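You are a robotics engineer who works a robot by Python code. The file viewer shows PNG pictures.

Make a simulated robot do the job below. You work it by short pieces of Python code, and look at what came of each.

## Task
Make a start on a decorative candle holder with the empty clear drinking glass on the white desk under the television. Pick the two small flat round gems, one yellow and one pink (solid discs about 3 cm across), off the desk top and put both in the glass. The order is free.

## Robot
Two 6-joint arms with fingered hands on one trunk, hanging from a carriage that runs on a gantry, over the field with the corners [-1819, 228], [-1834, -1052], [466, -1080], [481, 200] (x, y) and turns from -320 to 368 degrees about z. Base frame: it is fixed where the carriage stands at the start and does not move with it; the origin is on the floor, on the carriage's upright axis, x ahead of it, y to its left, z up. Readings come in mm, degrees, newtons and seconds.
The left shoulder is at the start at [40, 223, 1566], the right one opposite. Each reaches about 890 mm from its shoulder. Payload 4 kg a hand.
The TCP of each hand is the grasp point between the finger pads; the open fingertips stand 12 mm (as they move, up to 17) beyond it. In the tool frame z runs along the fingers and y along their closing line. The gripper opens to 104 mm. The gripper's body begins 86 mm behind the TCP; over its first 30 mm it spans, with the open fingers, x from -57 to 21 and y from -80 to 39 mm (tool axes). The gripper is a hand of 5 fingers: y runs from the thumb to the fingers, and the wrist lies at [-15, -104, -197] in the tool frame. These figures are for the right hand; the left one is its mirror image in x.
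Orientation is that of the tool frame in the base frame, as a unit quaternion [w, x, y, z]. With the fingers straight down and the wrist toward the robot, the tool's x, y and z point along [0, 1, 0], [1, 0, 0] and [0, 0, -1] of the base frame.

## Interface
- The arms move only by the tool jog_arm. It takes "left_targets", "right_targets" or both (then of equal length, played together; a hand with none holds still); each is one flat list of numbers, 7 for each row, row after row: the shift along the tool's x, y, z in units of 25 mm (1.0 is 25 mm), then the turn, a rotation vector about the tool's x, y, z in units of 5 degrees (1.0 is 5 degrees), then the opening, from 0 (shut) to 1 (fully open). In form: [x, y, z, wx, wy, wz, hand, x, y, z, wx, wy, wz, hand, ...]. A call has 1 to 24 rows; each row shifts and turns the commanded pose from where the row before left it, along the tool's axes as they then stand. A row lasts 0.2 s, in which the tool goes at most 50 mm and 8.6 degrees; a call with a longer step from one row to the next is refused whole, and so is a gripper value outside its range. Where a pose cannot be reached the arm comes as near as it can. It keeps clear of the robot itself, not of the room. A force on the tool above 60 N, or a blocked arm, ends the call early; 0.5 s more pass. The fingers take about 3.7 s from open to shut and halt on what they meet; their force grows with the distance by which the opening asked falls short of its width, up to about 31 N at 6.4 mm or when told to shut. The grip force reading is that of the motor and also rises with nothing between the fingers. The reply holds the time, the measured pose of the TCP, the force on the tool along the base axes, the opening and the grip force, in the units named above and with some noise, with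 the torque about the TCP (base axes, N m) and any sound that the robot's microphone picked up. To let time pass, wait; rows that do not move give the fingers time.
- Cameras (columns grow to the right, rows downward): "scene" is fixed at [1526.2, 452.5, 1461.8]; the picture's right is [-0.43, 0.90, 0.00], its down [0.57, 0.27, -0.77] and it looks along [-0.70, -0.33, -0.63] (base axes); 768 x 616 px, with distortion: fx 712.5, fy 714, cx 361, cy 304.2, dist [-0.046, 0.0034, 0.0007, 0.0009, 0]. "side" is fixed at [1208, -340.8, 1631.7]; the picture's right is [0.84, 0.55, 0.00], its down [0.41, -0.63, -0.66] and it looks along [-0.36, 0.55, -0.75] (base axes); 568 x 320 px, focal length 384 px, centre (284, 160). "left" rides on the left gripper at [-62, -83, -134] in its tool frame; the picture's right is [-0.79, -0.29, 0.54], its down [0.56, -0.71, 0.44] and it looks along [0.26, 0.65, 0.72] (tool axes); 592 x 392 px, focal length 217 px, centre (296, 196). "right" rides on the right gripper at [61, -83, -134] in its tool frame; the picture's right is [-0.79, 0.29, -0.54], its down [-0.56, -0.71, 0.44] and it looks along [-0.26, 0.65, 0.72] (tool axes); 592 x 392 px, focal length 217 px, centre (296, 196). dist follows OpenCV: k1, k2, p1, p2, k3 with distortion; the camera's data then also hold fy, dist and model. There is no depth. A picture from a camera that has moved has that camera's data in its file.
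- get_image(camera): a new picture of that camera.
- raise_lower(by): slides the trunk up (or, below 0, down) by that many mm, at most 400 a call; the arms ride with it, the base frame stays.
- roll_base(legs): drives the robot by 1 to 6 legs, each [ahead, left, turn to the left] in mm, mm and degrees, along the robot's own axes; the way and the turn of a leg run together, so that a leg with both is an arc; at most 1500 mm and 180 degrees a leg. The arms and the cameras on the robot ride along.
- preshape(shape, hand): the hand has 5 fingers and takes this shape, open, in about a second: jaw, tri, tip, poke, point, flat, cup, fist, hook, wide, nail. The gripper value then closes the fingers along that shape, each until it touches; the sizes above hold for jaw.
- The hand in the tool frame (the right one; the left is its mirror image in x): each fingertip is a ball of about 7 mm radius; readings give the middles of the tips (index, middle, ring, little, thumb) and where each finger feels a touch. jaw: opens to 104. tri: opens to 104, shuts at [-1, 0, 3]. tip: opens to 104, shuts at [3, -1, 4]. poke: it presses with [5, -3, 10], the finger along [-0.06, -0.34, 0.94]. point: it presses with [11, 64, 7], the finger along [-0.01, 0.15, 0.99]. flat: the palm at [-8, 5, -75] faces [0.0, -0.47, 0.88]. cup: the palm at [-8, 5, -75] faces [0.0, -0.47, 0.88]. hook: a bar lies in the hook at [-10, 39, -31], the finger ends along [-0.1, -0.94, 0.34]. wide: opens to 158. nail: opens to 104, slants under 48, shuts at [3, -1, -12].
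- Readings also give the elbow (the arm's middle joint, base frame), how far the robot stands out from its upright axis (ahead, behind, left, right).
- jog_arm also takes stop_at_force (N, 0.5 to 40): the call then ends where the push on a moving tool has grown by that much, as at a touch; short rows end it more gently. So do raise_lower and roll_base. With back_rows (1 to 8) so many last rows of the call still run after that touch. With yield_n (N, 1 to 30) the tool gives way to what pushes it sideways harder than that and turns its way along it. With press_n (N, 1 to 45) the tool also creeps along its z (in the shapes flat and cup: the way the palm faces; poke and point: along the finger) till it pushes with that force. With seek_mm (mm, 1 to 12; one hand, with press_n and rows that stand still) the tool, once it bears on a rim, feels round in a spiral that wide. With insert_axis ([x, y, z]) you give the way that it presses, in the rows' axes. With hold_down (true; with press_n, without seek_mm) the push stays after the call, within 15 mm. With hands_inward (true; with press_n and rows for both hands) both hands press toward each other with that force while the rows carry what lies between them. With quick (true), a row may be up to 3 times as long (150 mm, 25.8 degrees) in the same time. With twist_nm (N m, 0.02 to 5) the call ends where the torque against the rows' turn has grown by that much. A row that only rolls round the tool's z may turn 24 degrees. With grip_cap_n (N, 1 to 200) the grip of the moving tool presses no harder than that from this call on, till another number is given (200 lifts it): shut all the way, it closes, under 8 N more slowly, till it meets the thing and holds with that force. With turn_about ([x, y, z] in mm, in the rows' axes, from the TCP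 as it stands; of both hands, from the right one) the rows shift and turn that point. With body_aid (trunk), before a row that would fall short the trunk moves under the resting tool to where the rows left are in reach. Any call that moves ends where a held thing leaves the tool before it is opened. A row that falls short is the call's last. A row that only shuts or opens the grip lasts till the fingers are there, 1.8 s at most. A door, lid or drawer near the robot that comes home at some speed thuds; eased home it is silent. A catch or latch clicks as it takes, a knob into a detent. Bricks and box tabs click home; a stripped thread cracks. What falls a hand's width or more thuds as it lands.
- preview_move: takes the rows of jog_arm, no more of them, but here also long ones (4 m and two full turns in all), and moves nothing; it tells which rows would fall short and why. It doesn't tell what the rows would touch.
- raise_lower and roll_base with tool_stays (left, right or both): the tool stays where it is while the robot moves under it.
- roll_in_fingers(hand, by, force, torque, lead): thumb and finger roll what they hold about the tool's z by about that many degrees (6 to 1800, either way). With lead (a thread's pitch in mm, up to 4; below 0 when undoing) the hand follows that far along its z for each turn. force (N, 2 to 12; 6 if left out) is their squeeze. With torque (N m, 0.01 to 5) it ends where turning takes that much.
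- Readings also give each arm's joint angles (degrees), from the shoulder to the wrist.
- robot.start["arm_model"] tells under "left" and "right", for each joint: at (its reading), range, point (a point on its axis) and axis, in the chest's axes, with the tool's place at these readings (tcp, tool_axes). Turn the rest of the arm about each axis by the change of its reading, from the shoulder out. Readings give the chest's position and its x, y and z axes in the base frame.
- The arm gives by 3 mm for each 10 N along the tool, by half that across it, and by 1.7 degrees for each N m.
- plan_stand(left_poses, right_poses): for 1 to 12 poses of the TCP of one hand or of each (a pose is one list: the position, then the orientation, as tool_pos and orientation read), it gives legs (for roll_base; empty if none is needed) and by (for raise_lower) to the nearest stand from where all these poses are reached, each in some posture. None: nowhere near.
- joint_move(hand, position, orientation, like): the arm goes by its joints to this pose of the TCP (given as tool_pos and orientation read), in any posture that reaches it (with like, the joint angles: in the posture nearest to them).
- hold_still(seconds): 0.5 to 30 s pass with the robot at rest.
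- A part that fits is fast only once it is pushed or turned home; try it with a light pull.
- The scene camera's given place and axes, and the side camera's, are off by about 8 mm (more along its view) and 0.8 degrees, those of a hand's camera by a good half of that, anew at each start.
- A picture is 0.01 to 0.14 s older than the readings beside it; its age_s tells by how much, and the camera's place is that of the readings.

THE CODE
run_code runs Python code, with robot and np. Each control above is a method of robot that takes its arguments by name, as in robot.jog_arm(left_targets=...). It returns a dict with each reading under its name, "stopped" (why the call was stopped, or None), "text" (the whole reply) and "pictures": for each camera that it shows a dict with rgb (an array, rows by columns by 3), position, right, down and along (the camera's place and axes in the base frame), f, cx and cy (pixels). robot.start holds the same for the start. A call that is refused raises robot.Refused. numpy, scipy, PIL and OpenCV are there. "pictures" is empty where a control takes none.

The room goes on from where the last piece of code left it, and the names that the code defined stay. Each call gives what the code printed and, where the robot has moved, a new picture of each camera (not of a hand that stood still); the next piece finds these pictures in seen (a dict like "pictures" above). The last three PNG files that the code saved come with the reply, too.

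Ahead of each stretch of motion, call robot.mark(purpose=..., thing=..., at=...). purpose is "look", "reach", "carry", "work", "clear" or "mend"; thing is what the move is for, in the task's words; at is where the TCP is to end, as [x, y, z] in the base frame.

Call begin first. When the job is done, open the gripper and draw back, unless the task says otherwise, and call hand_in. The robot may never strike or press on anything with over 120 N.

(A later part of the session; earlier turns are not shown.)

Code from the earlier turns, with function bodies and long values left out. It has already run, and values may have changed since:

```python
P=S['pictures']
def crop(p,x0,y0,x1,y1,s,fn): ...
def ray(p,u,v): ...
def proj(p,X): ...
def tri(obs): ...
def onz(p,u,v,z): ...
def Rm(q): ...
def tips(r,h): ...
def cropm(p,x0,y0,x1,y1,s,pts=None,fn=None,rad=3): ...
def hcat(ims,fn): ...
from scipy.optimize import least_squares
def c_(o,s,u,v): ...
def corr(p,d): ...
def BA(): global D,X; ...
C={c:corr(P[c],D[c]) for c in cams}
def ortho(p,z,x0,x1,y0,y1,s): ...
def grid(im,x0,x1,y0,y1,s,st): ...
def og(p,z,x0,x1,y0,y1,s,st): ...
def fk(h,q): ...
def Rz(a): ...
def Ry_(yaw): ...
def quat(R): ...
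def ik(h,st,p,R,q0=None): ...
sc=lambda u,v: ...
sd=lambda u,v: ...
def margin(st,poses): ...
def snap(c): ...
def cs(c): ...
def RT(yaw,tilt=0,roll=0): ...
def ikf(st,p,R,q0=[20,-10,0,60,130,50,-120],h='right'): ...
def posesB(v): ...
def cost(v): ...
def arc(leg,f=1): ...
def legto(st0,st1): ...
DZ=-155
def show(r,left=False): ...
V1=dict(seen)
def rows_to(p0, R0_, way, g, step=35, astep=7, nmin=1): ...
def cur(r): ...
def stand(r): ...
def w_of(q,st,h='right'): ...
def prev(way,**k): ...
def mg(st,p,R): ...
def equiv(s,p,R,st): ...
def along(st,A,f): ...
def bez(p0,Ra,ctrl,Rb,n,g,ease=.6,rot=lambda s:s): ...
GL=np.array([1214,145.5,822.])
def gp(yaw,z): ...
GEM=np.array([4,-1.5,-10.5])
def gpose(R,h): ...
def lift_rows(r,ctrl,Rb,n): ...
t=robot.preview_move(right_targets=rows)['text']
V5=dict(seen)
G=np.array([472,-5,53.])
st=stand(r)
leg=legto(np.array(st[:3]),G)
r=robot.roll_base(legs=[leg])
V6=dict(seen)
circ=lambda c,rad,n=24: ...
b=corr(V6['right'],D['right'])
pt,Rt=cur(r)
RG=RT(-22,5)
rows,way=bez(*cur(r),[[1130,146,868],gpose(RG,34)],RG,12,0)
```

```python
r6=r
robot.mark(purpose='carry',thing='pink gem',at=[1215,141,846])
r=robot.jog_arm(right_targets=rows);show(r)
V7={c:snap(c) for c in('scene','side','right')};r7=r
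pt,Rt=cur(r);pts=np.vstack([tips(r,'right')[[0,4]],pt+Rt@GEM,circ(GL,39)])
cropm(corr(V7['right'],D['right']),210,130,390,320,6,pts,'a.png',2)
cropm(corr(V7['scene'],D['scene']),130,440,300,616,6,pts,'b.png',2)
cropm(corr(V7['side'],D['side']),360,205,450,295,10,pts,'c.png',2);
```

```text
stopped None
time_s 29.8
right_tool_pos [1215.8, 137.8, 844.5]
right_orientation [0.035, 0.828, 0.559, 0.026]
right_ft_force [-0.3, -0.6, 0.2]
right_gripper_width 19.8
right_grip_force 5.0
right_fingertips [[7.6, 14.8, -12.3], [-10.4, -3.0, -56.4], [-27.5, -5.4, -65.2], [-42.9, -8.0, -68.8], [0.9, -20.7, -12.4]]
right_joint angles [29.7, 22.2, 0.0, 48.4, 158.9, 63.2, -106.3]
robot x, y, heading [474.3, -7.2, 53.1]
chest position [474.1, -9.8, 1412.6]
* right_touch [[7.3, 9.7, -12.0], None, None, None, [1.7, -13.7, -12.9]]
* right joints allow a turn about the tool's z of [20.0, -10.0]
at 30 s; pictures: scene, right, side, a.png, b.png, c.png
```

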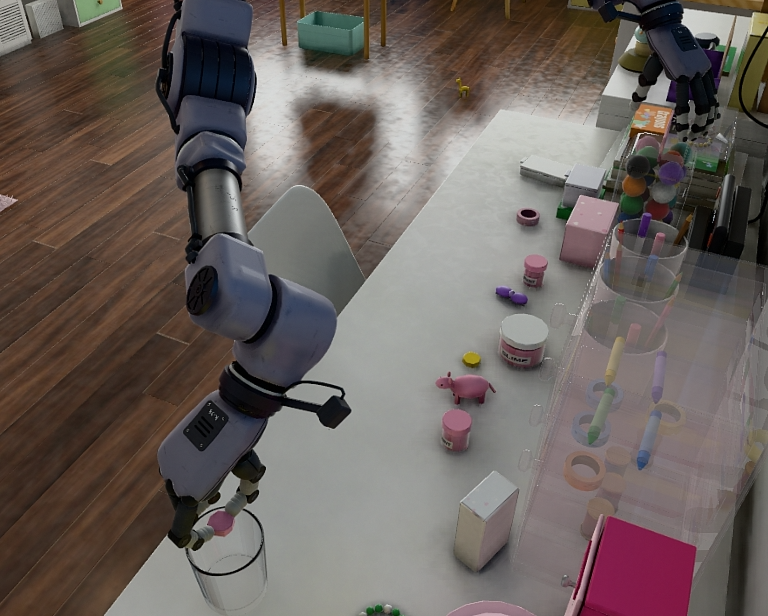

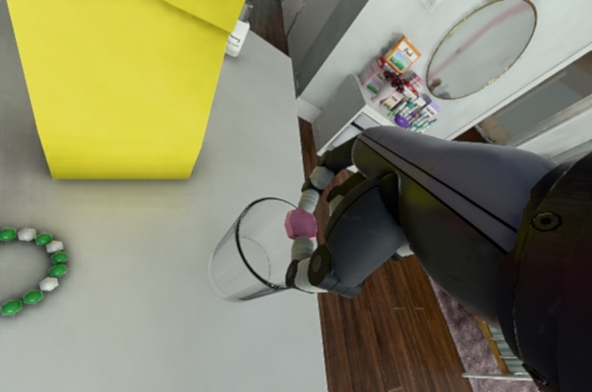

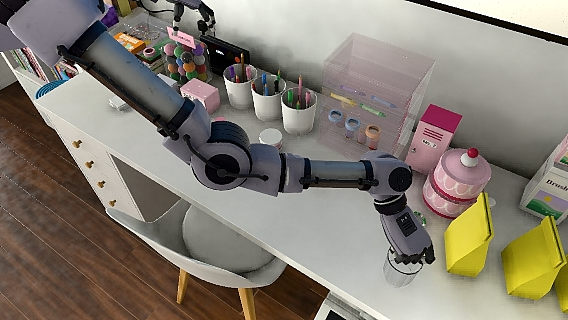

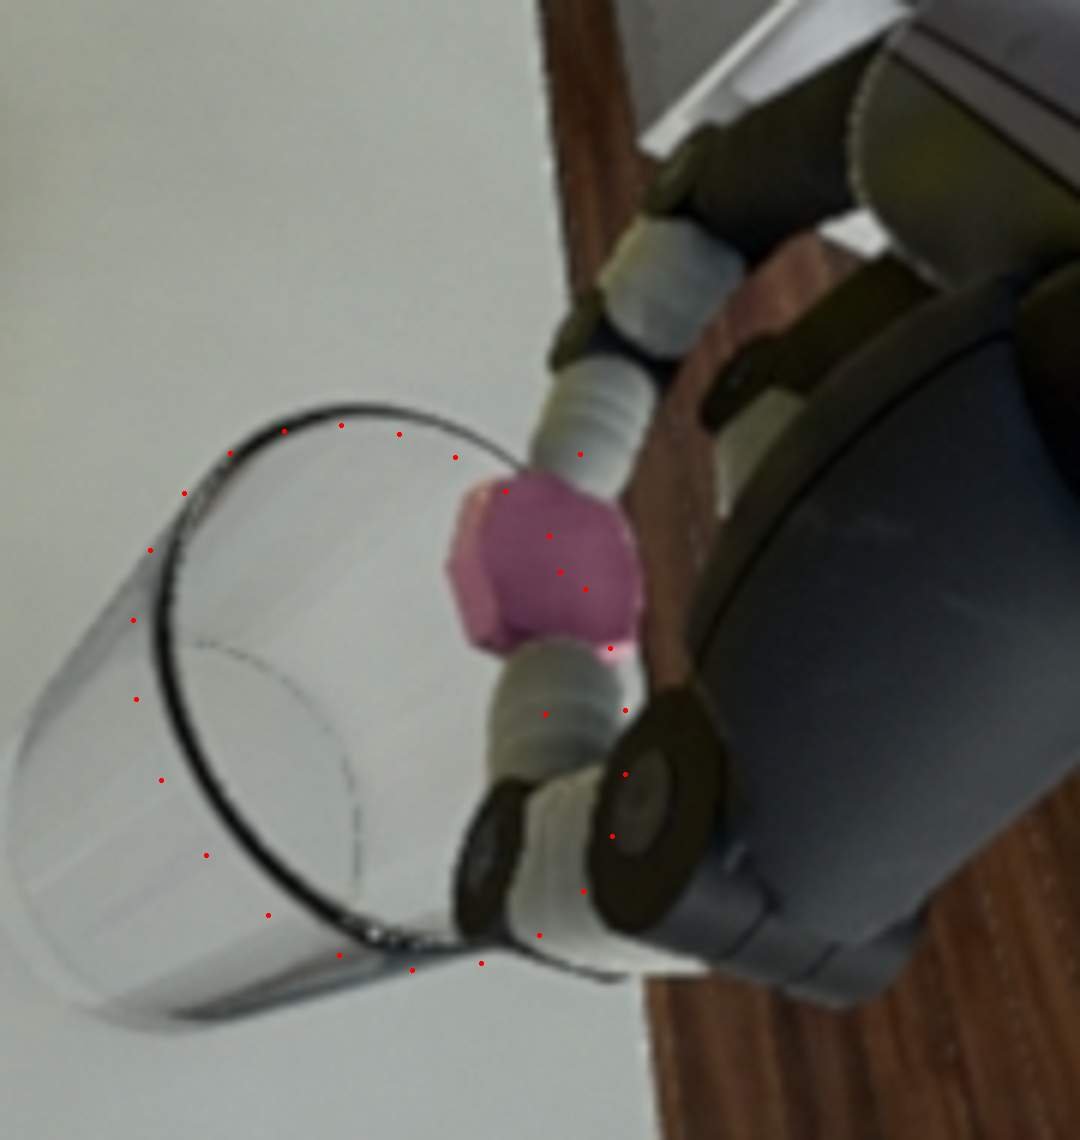

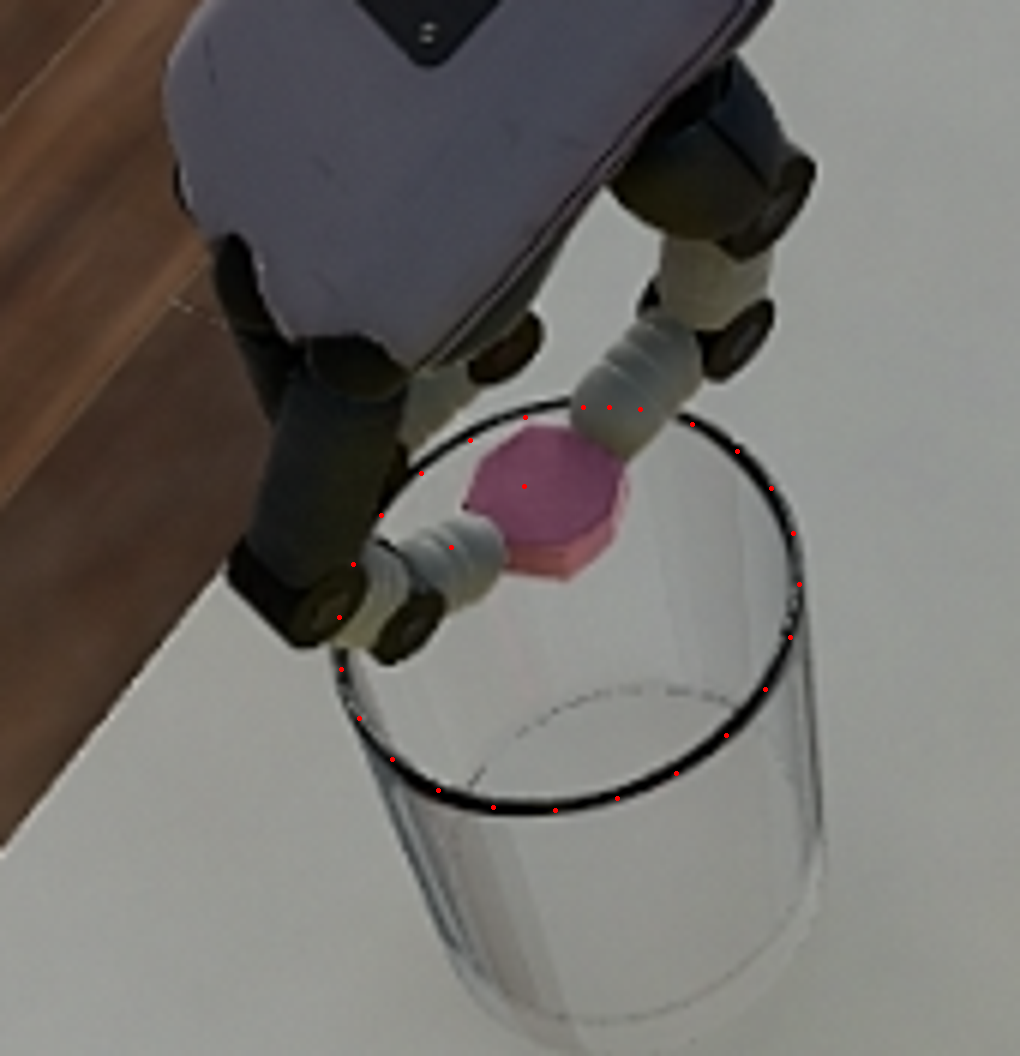

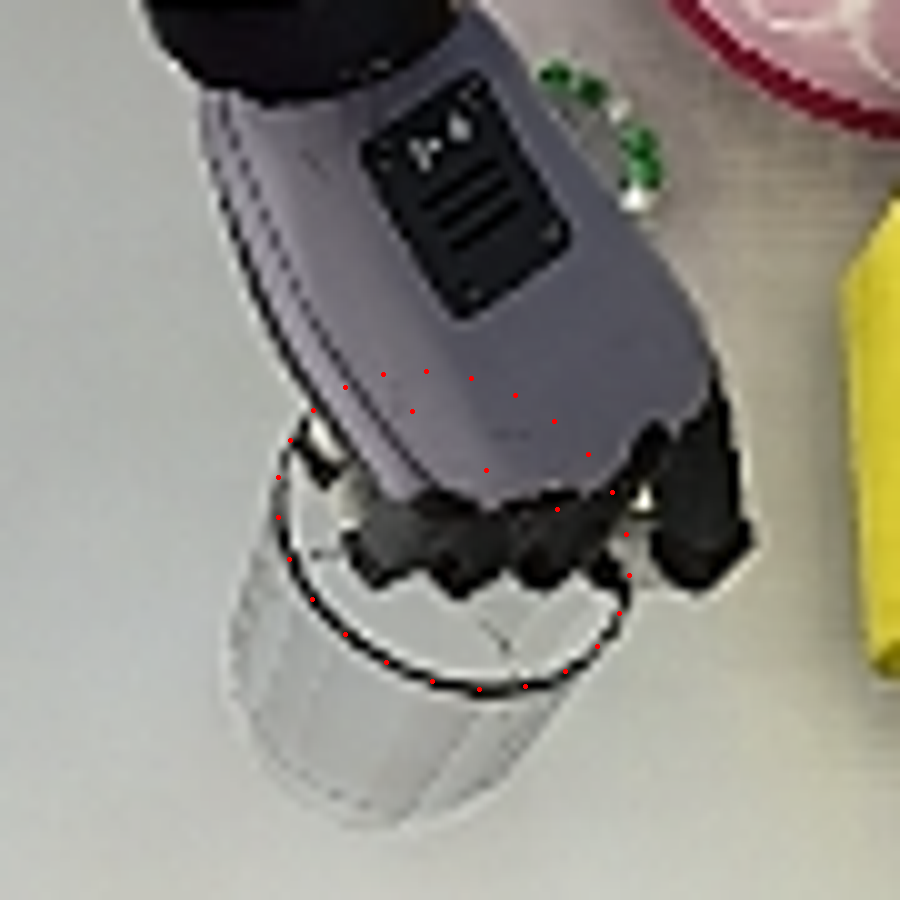

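```python
h7=corr(V7['right'],D['right']);s7=corr(V7['scene'],D['scene']);h6=corr(V6['right'],D['right'])
off=np.array([1.8,0.6])
E=[(h7,c_((210,130),6,*uv),1) for uv in [(510,460),(440,423),(360,409),(285,428),(225,473),(180,540),(162,620),(178,720),(230,820),(300,897),(380,938),(450,943)]]
E+=[(s7,np.array(c_((130,440),6,*uv))-off,1) for uv in [(550,404),(460,437),(400,490),(340,660),(370,735),(450,795),(540,808),(640,788),(740,722),(790,635),(797,560),(770,485),(700,425)]]
E+=[(h6,c_((270,65),7,*uv),.4) for uv in [(305,107),(263,155),(300,235),(400,342),(480,385),(527,335),(380,132)]]
def f(x):
    o=[]
    for p,uv,w in E:
        a,d=ray(p,*uv);q=a+d*(x[2]-a[2])/d[2];o.append(w*(np.linalg.norm(q[:2]-x[:2])-x[3]))
    return o
s=least_squares(f,[*GL,39]);print(s.x.round(1),np.round(s.fun,1));GL=s.x[:3]
pt,Rt=cur(r)
for n,u,v in [('thumb last',(488,860),(742,340)),('thumb next',(645,805),(782,205)),('idxDIP',(575,330),(412,627)),('idxPIP',(678,170),(328,603)),('gemtop',(562,562),(545,485))]:
    x,e=tri([(h7,*c_((210,130),6,*u)),(s7,*(np.array(c_((130,440),6,*v))-off))]);print(n,x,(Rt.T@(x-pt)).round(1),e)
```

```text
[1215.6  144.   825.7   38.8] [ 0.7  0.3 -0.2 -1.1 -1.5 -1.  -0.5 -0.6 -0.6  0.  -0.  -0.8  0.6  0.4
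 -0.7 -0.6 -0.1  0.5  0.4  0.8  1.4  0.9  0.5  0.3  0.1  0.5  0.8 -0.2
 -0.1  0.8 -0.7  0.3]
thumb last [1177.6  159.5  859.8] [  5.9 -42.  -19. ] [0.5, 0.5]
thumb next [1172.1  168.3  894.7] [ 12.2 -47.4 -54.5] [0.4, 0.4]
idxDIP [1248.1  142.1  862.1] [ 16.1  29.8 -15. ] [0.5, 0.5]
idxPIP [1260.4  139.6  884.1] [ 18.5  44.  -35.8] [0.1, 0.1]
gemtop [1214.8  144.5  857.7] [  5.9  -2.3 -13.4] [0.2, 0.2]
at 30 s; pictures: none, as the robot has not moved
```

```python
REL=np.array([1218.5,137.0,823.5])
rows,way=bez(*cur(r),[REL],cur(r)[1],4,0)
robot.mark(purpose='carry',thing='pink gem',at=[float(v) for v in REL])
r=robot.jog_arm(right_targets=rows,stop_at_force=2.5);show(r)
if r['stopped'] is None:
    robot.mark(purpose='clear',thing='pink gem',at=[float(v) for v in REL])
    r=robot.jog_arm(right_targets=[0,0,0,0,0,0,.35]);show(r)
cropm(cs('right'),190,130,390,330,5,None,'a.png',2)
cropm(cs('scene'),130,440,300,616,5,None,'b.png',2);
```

```text
stopped None
time_s 31.1
right_tool_pos [1217.8, 137.4, 823.3]
right_orientation [0.035, 0.828, 0.559, 0.026]
right_ft_force [0.3, 0.1, 0.3]
right_gripper_width 19.8
right_grip_force 4.6
right_fingertips [[7.6, 14.8, -12.3], [-10.4, -3.0, -56.4], [-27.5, -5.4, -65.2], [-42.9, -8.0, -68.8], [0.9, -20.7, -12.4]]
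right_joint angles [33.0, 21.2, 0.0, 39.3, 156.0, 57.6, -103.7]
robot x, y, heading [474.3, -7.2, 53.1]
chest position [474.2, -9.8, 1412.6]
* right_touch [[6.9, 9.1, -11.9], None, None, None, [1.7, -14.2, -12.9]]
* right joints allow a turn about the tool's z of [10.0, -10.0]
stopped None
time_s 32.6
right_tool_pos [1217.9, 137.1, 823.4]
right_orientation [0.036, 0.828, 0.559, 0.026]
right_ft_force [0.1, 0.1, 0.7]
right_gripper_width 36.4
right_grip_force 0.0
right_fingertips [[8.4, 25.0, -12.1], [-10.3, -2.7, -47.7], [-26.2, -7.0, -54.7], [-41.5, -10.2, -62.9], [0.2, -25.8, -13.1]]
right_joint angles [32.9, 21.2, 0.0, 39.4, 156.0, 57.7, -103.7]
robot x, y, heading [474.3, -7.2, 53.1]
chest position [474.2, -9.8, 1412.6]
* left_mean force [0.08, -0.01, 0.08]
* right_mean force [0.03, -0.09, -0.25]
* right joints allow a turn about the tool's z of [10.0, -10.0]
at 33 s; pictures: scene, right, side, a.png, b.png
```

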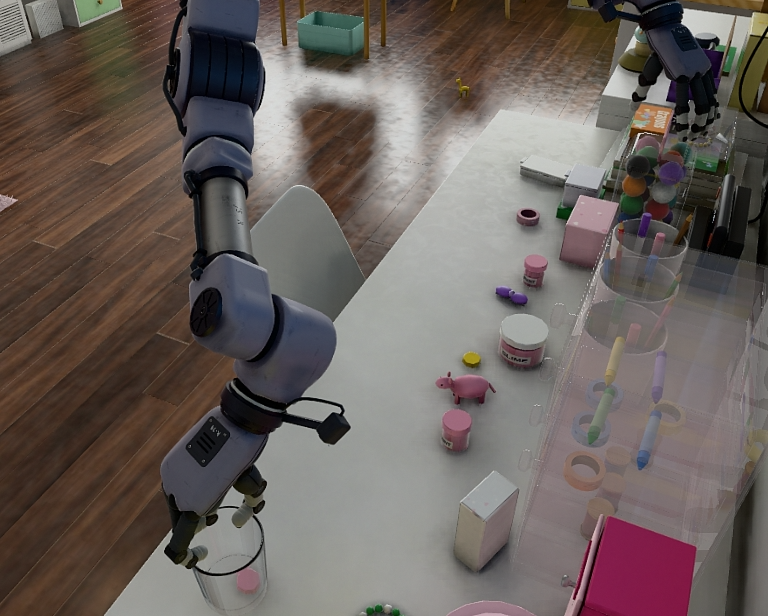

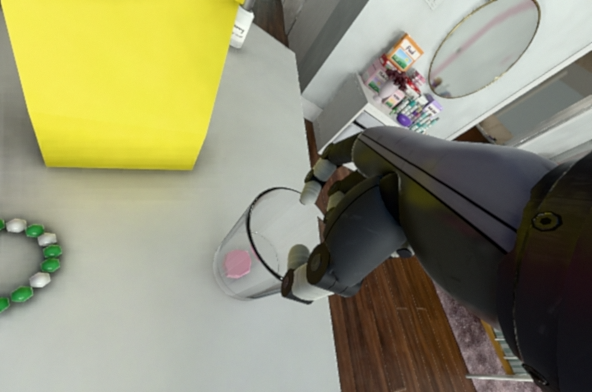

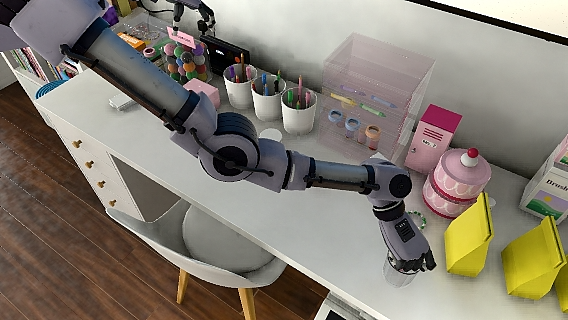

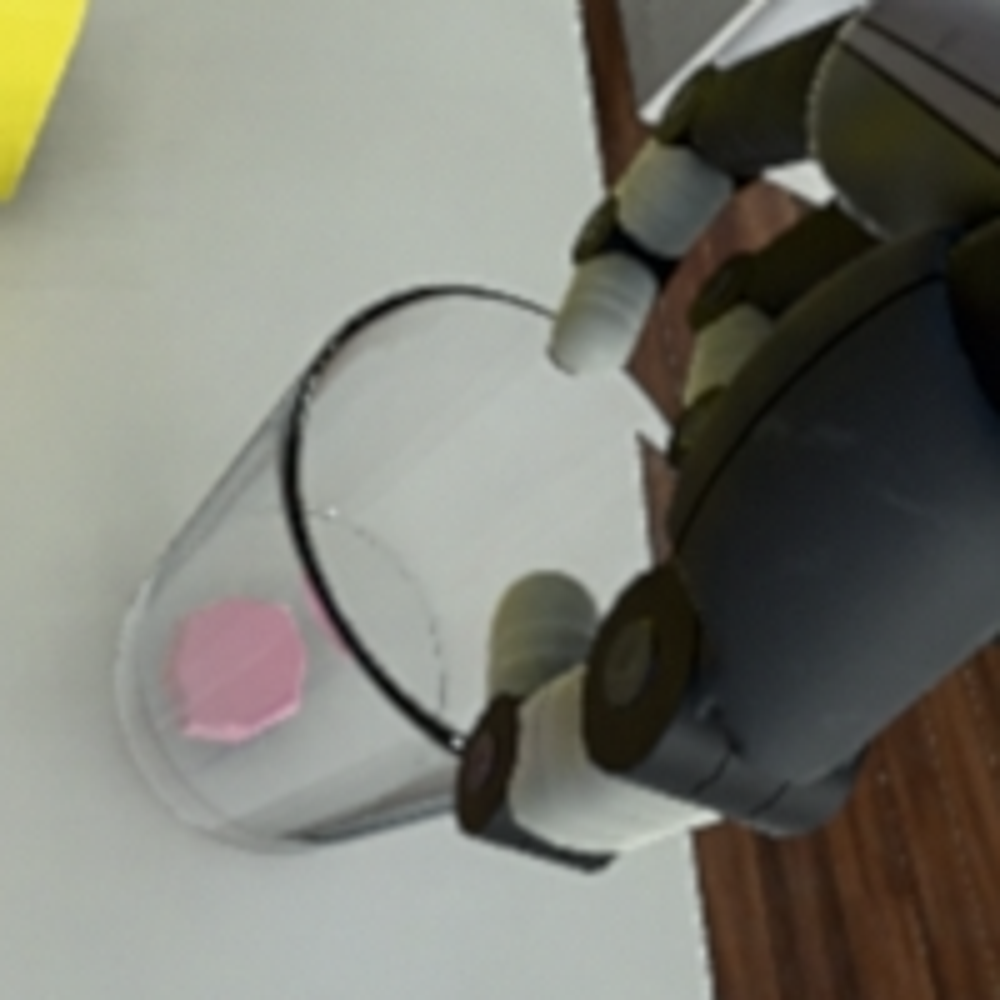

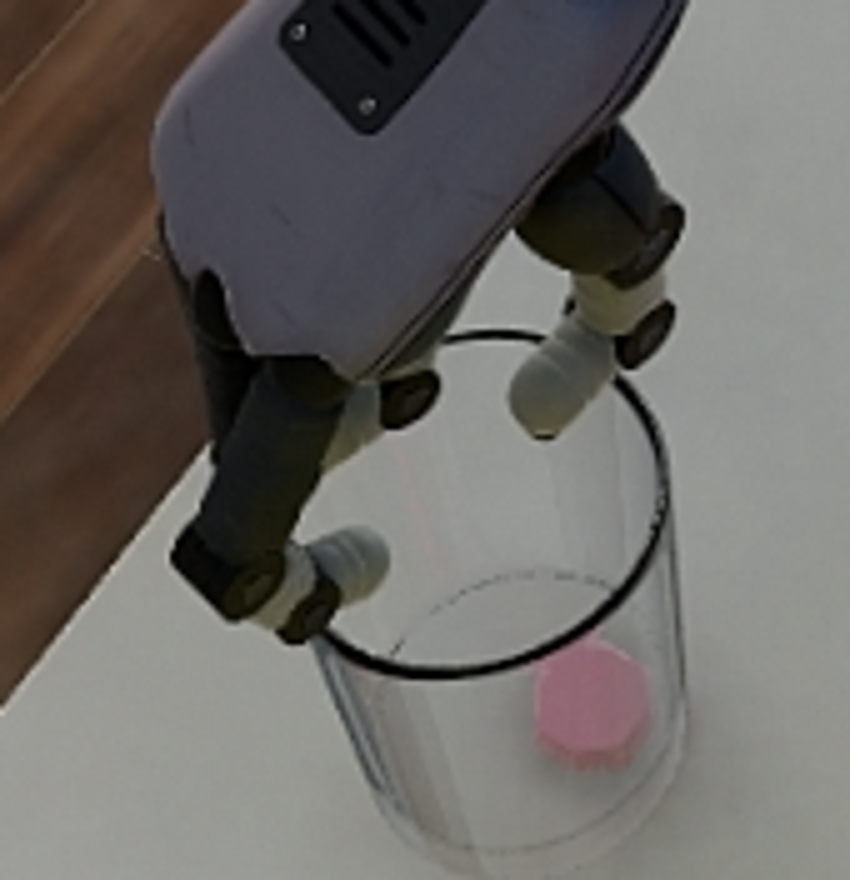

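```python
h5=corr(V5['right'],D['right']);l6=corr(V6['left'],D['left'])
sv=dict(C['scene']);sv['rgb']=np.mean([snap('scene')['rgb'].astype(float) for i in range(2)]+[P['scene']['rgb'],V1['scene']['rgb']],0).astype(np.uint8)
hcat([og(p,744,745,795,242,292,9,10) for p in(sv,h5,l6)],'a.png')
hcat([og(p,772,660,900,200,380,3,20) for p in(sv,h5)],'b.png')
for n,u,v in [('pig head',(92,770),(682,447)),('pig body',(203,785),(590,432)),('tail',(300,808),(505,420))]:
    print(n,tri([(C['scene'],*c_((420,190),4,*u)),(C['right'],*c_((0,0),4,*v))]))
```

```text
pig head (array([856.9, 253.4, 767.7]), [0.1, 0.1])
pig body (array([839. , 287.6, 758.3]), [0.3, 0.3])
tail (array([824.8, 318.6, 747. ]), [0.7, 0.7])
at 33 s; pictures: a.png, b.png
```

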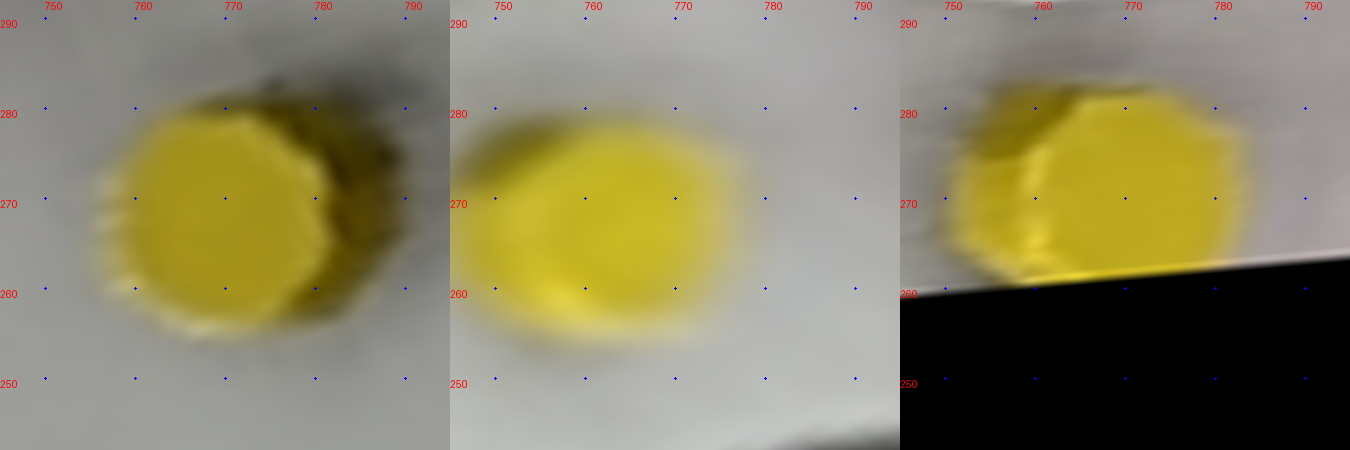

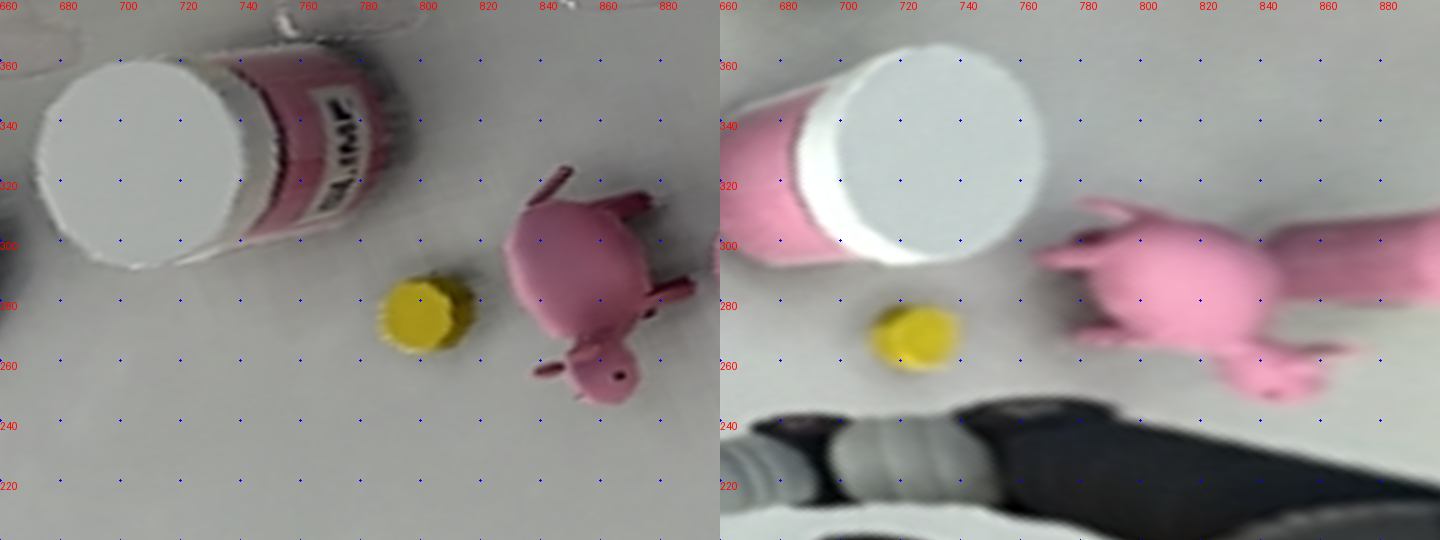

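```python
st=stand(r);RY=RT(-7,2.5);print(st)
for Y in [(340,-10,53),(320,-10,53),(370,-10,58),(400,-10,63),(430,-10,68),(400,20,60)]:
    print(Y,[ikf((*Y,DZ),p,RY)[0].round() for p in ([768,263,729],[768,260,790],[790,225,845])],(Rz(Y[2])@[286,347,0]+[Y[0],Y[1],0]).round())
```

```text
(474.2, -9.8, np.float64(53.15072924642744), -153.9000000000001)
(340, -10, 53) [array([ 12., -10.,   0.,  59., 128.,  60., -97.]), array([   6.,  -11.,    0.,   78.,  132.,   68., -109.]), array([   1.,   -7.,    0.,   95.,  138.,   76., -118.])] [235. 427.   0.]
(320, -10, 53) [array([ 14.,  -8.,   0.,  57., 130.,  60., -97.]), array([   8.,   -9.,    0.,   77.,  134.,   68., -109.]), array([   3.,   -4.,    0.,   93.,  141.,   76., -118.])] [215. 427.   0.]
(370, -10, 58) [array([  7.,  -9.,   0.,  66., 129.,  64., -95.]), array([   1.,  -11.,    0.,   84.,  131.,   72., -106.]), array([  -4.,   -7.,    0.,  101.,  138.,   79., -115.])] [227. 416.   0.]
(400, -10, 63) [array([  2.,  -9.,   0.,  72., 129.,  67., -93.]), array([  -3.,  -11.,    0.,   89.,  131.,   74., -103.]), array([  -9.,   -7.,    0.,  105.,  137.,   82., -111.])] [221. 402.   0.]
(430, -10, 68) [array([ -2.,  -9.,   0.,  77., 129.,  70., -90.]), array([  -7.,  -11.,    0.,   93.,  130.,   77., -100.]), array([ -13.,   -7.,    0.,  109.,  135.,   84., -107.])] [215. 385.   0.]
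(400, 20, 60) [array([ -2., -10.,   0.,  76., 129.,  65., -96.]), array([  -7.,  -12.,    0.,   93.,  131.,   72., -106.]), array([ -12.,   -7.,    0.,  108.,  137.,   79., -114.])] [242. 441.   0.]
at 33 s; pictures: none, as the robot has not moved
```

```python
Y=np.array([310,0,54.])
pe,Re=equiv(Y,[768,255,815],RY,st);print(pe)
rows,way=bez(*cur(r),[[1205,138,880],[1060,180,860],pe],Re,13,.35)
print(np.array([w[0] for w in way]).round())
more=[equiv(Y,p,RY,st) for p in([767,263,780],[767,263,727])]
t=robot.preview_move(right_targets=rows+rows_to(*way[-1],more,.35))['text'];print(t)
if t.startswith('every'):
    robot.mark(purpose='reach',thing='yellow gem',at=[768,255,815])
    r=robot.jog_arm(right_targets=rows);show(r)
    if r['stopped'] is None:
        r=robot.roll_base(legs=[legto(np.array(stand(r)[:3]),Y)]);show(r,True)
```

```text
[935.92930482 238.38349879 815.        ]
[[1213.  138.  835.]
 [1199.  142.  847.]
 [1177.  148.  855.]
 [1152.  155.  858.]
 [1123.  165.  858.]
 [1094.  175.  855.]
 [1064.  185.  850.]
 [1035.  196.  844.]
 [1009.  207.  838.]
 [ 984.  217.  831.]
 [ 964.  226.  824.]
 [ 947.  233.  819.]
 [ 936.  238.  815.]]
every row is in reach
right fingertips at the last pose, as now bent (base frame): [[959.0, 253.0, 741.0], [928.0, 240.0, 776.0], [921.0, 224.0, 784.0], [916.0, 209.0, 791.0], [908.0, 253.0, 740.0]]
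stopped None
time_s 35.9
right_tool_pos [936.1, 240.6, 816.1]
right_orientation [0.016, 0.755, 0.655, 0.014]
right_ft_force [0.3, -0.4, -0.5]
right_gripper_width 36.5
right_grip_force 0.0
right_fingertips [[8.4, 25.0, -12.1], [-10.3, -2.7, -47.7], [-26.4, -7.4, -54.7], [-41.6, -10.0, -61.5], [0.2, -25.8, -13.1]]
right_joint angles [5.1, -6.4, 0.0, 85.0, 137.7, 72.6, -112.5]
robot x, y, heading [474.3, -7.2, 53.1]
chest position [474.3, -9.8, 1412.6]
* right joints allow a turn about the tool's z of [90.0, -30.0]
stopped None
time_s 37.6
right_tool_pos [767.9, 254.6, 815.5]
right_orientation [0.016, 0.751, 0.66, 0.014]
right_ft_force [0.0, 0.1, -0.6]
right_gripper_width 36.5
right_grip_force 0.0
right_fingertips [[8.4, 25.0, -12.1], [-10.3, -2.7, -47.7], [-26.4, -7.4, -54.7], [-41.6, -10.0, -61.5], [0.2, -25.8, -13.1]]
right_joint angles [5.1, -6.4, 0.0, 85.0, 137.7, 72.6, -112.5]
robot x, y, heading [311.5, -2.6, 54.0]
chest position [312.0, -1.3, 1412.2]
left_tool_pos [198.1, 435.6, 978.4]
left_joint angles [-46.1, 43.5, 0.0, 137.1, 7.4, -51.4, 36.9]
left_elbow [-132.3, 175.3, 1216.0]
left_ft_force [0.2, -0.5, 0.1]
at 38 s; pictures: scene, right, left, side
```

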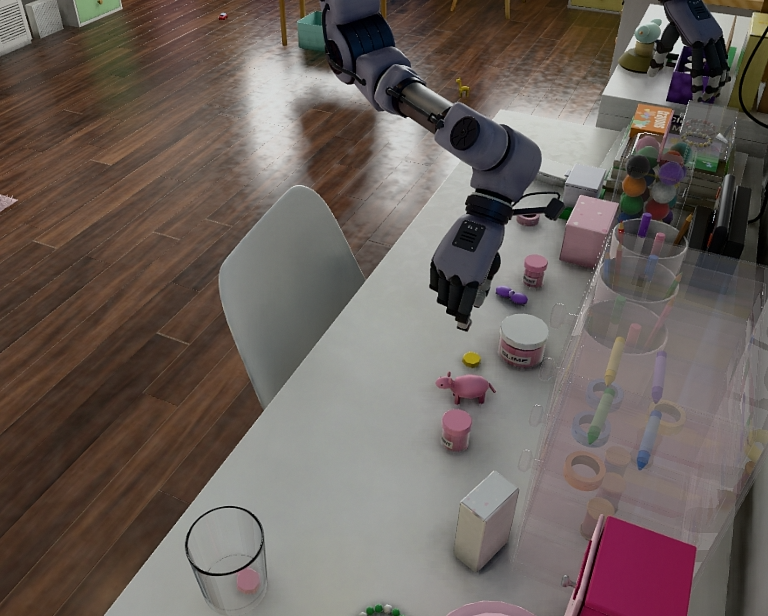

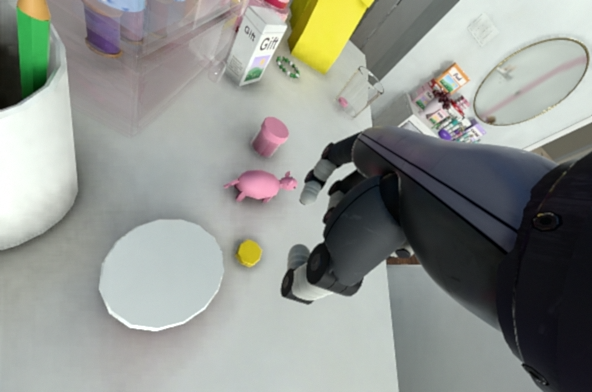

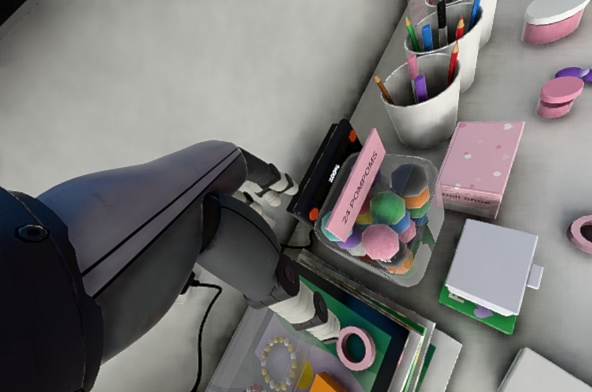

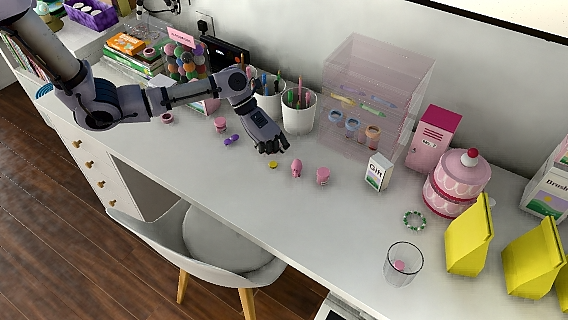

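```python
V8=dict(seen);h8=corr(V8['right'],D['right']);s8=corr(V8['scene'],D['scene'])
hcat([og(h8,745,745,795,242,292,10,10),og(h8,759,800,890,235,335,5,10),og(h8,783,670,770,280,380,5,10)],'a.png')
T=tips(r,'right')
hcat([cropm(h8,210,150,340,290,6,np.vstack([T,X['yellow']])),cropm(s8,420,290,520,410,7,np.vstack([T,X['yellow']]))],'b.png')
```

```text
at 38 s; pictures: a.png, b.png
```

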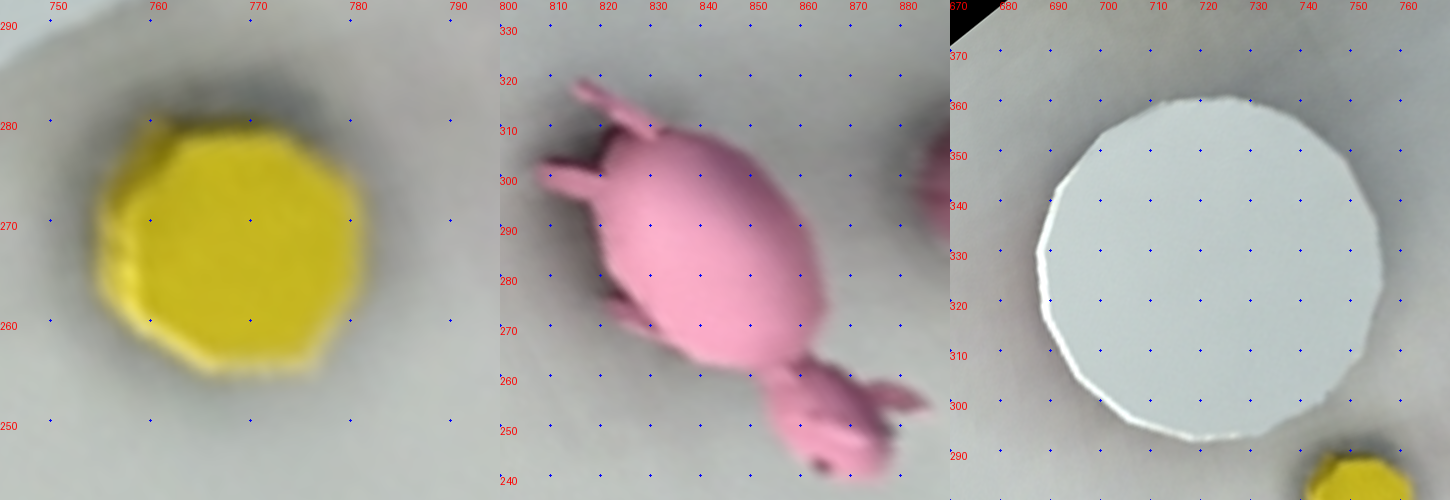

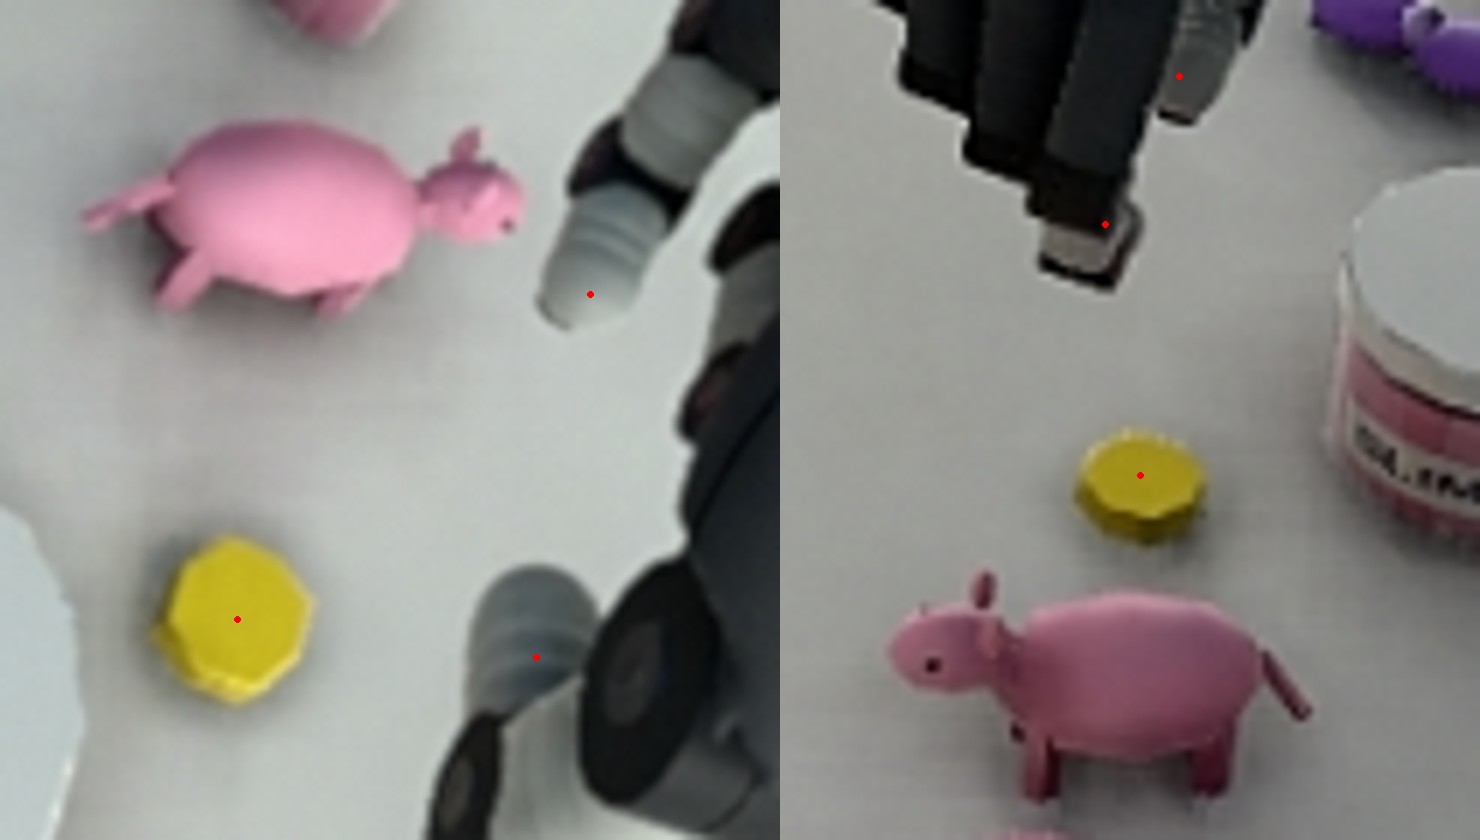

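```python
RY=RT(-8,2.5)
tgt=np.array([769.3,267,745.5])-RY@[4.3,.3,-12];print(tgt)
rows,way=bez(*cur(r),[[tgt[0],tgt[1],795],[tgt[0],tgt[1],780],tgt],RY,10,.315,ease=.3)
robot.mark(purpose='reach',thing='yellow gem',at=[float(v) for v in tgt])
r=robot.jog_arm(right_targets=rows,stop_at_force=3);show(r)
b=cs('right');cropm(b,220,120,400,320,5,tips(r,'right'),'a.png')
hcat([cropm(cs('scene'),420,290,540,420,6),cropm(cs('side'),235,110,325,190,8)],'c.png')
```

```text
[768.92309664 262.71071175 733.49833552]
stopped None
time_s 41.3
right_tool_pos [770.0, 263.5, 733.7]
right_orientation [0.016, 0.754, 0.656, 0.014]
right_ft_force [0.6, 0.2, -0.9]
right_gripper_width 32.9
right_grip_force 0.1
right_fingertips [[8.6, 22.2, -12.3], [-9.9, -3.4, -47.7], [-26.4, -7.4, -54.7], [-41.6, -10.0, -61.5], [0.5, -24.8, -12.8]]
right_joint angles [13.0, -5.8, 0.0, 59.9, 132.9, 61.0, -98.4]
robot x, y, heading [310.9, -0.9, 54.0]
chest position [311.6, -1.4, 1412.2]
* right joints allow a turn about the tool's z of [30.0, -40.0]
at 41 s; pictures: scene, right, side, a.png, c.png
```

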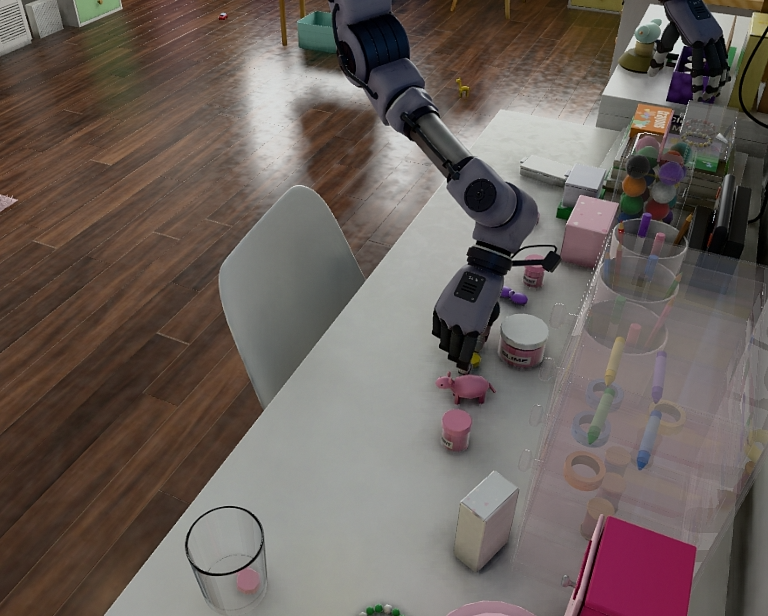

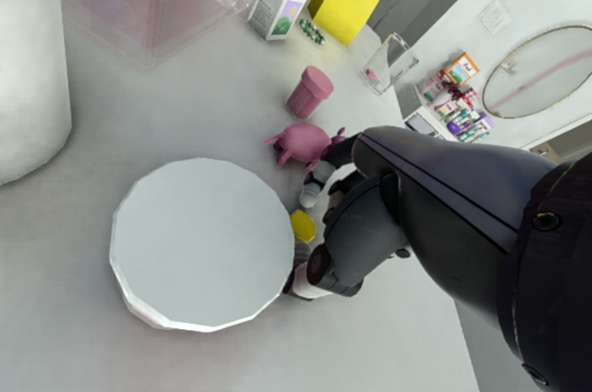

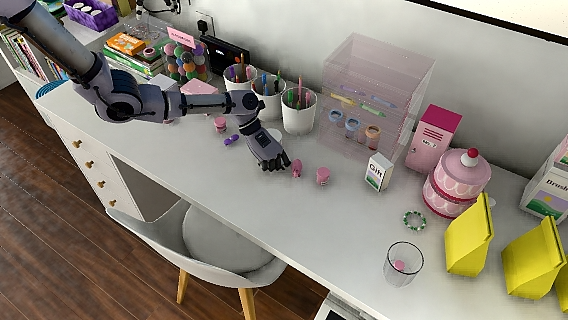

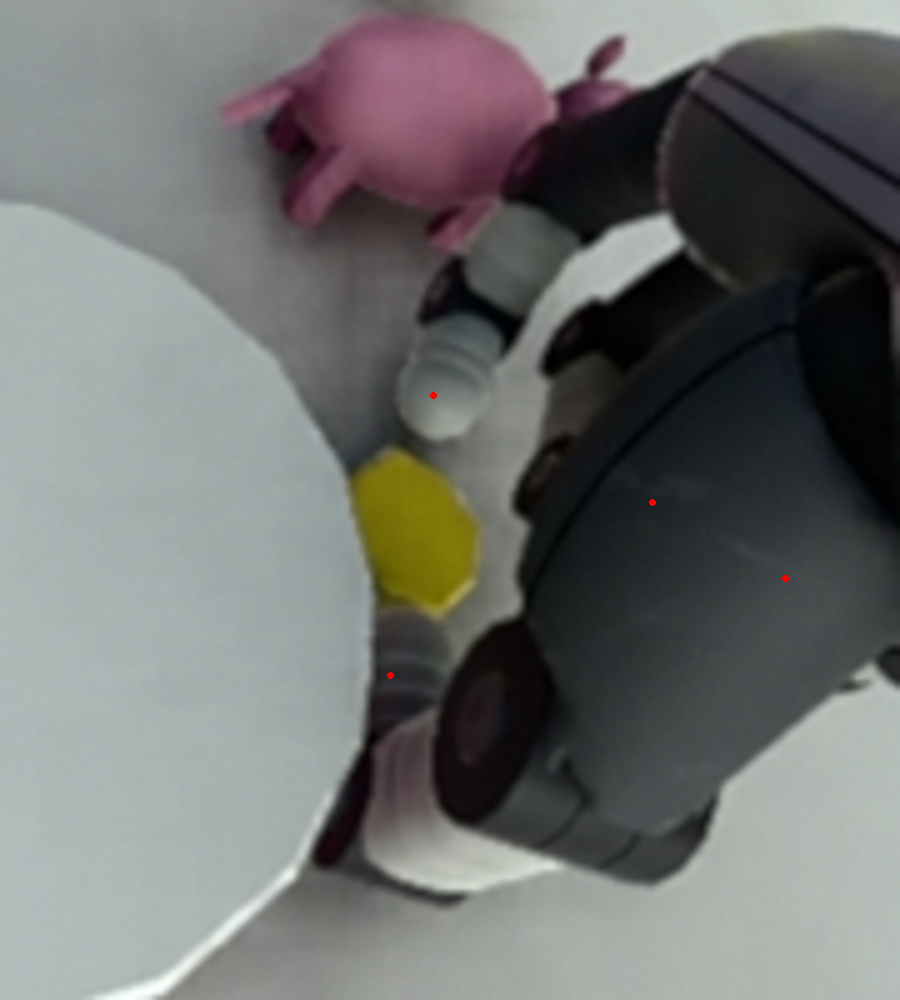

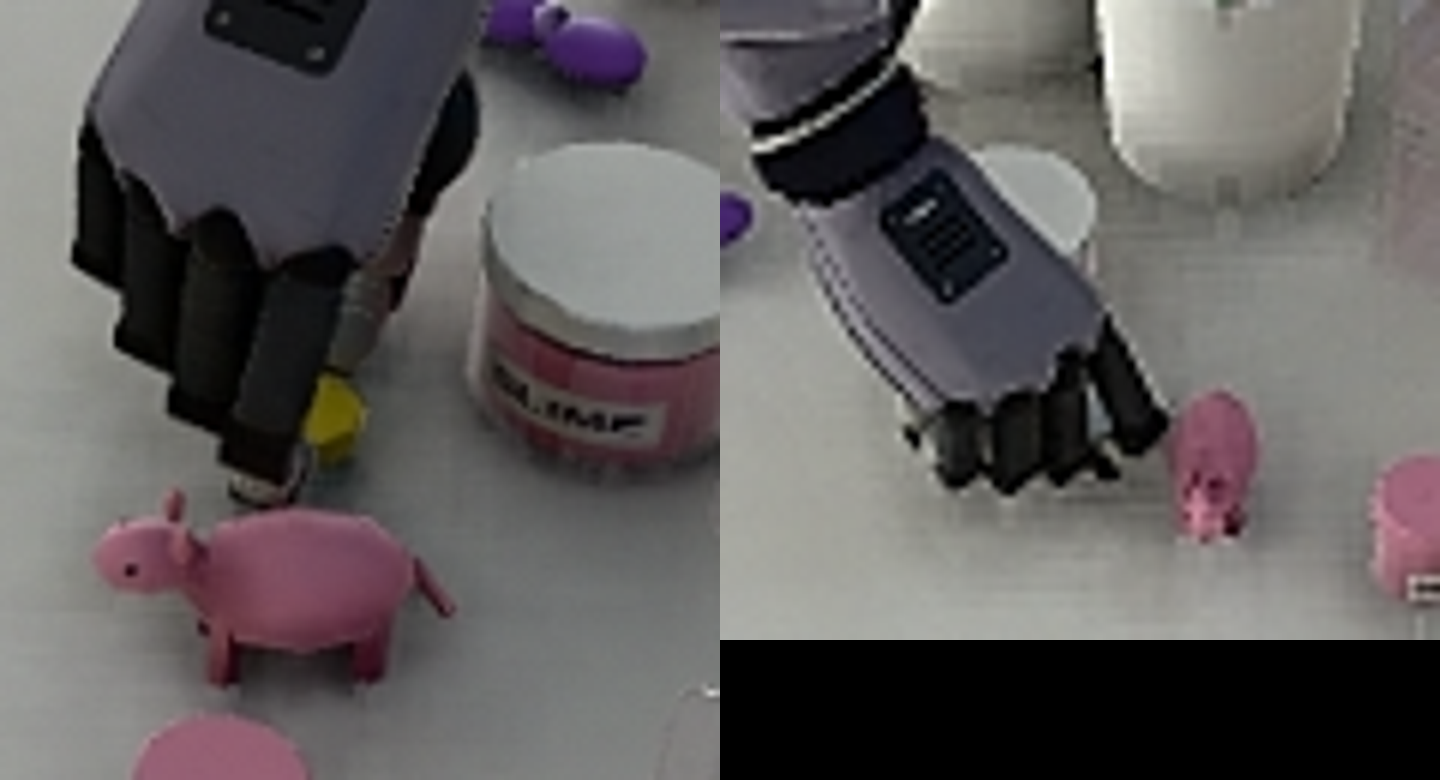

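```python
robot.mark(purpose='reach',thing='yellow gem',at=[770,263.5,729])
r=robot.jog_arm(right_targets=[0,0,0,0,0,0,.315]*5,press_n=3);show(r)
if r['stopped'] is None and 724<r['right_tool_pos'][2]<731:
    r=robot.jog_arm(right_targets=[0,0,0,0,0,0,0]*3,press_n=3,grip_cap_n=5);show(r)
b=cs('right');cropm(b,230,130,400,320,5,tips(r,'right'),'a.png');
```

```text
stopped None
time_s 42.7
right_tool_pos [769.4, 263.5, 730.0]
right_orientation [0.015, 0.754, 0.657, 0.014]
right_ft_force [-0.9, -0.8, 4.7]
right_gripper_width 32.9
right_grip_force 0.1
right_fingertips [[8.6, 22.2, -12.3], [-9.9, -3.4, -47.7], [-26.4, -7.4, -54.7], [-41.6, -10.0, -61.5], [-0.2, -24.7, -14.2]]
right_joint angles [13.5, -5.8, 0.0, 58.2, 132.7, 60.2, -97.5]
robot x, y, heading [310.9, -0.9, 54.0]
chest position [311.6, -1.3, 1412.3]
* left_mean force [-0.11, 0.24, -0.17]
* right_mean force [-0.29, -0.29, 0.8]
* right_touch [None, None, None, None, [2.6, -25.5, -5.8]]
* right joints allow a turn about the tool's z of [30.0, -40.0]
stopped None
time_s 44.4
right_tool_pos [769.8, 263.1, 729.9]
right_orientation [0.015, 0.754, 0.657, 0.014]
right_ft_force [-1.2, 0.7, 4.1]
right_gripper_width 19.5
right_grip_force 5.2
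right_fingertips [[7.2, 14.8, -11.2], [-10.6, -2.9, -55.7], [-25.9, -6.8, -62.5], [-42.0, -9.5, -68.2], [0.3, -19.7, -14.3]]
right_joint angles [13.6, -5.7, 0.0, 58.2, 132.7, 60.2, -97.5]
robot x, y, heading [310.9, -0.9, 54.0]
chest position [311.6, -1.2, 1412.3]
* left_mean force [0.04, -0.03, -0.03]
* right_mean force [-0.58, 0.05, 2.62]
* right_touch [[7.0, 10.1, -10.6], None, None, None, [1.8, -15.8, -11.2]]
* right joints allow a turn about the tool's z of [30.0, -40.0]
at 44 s; pictures: scene, right, side, a.png
```

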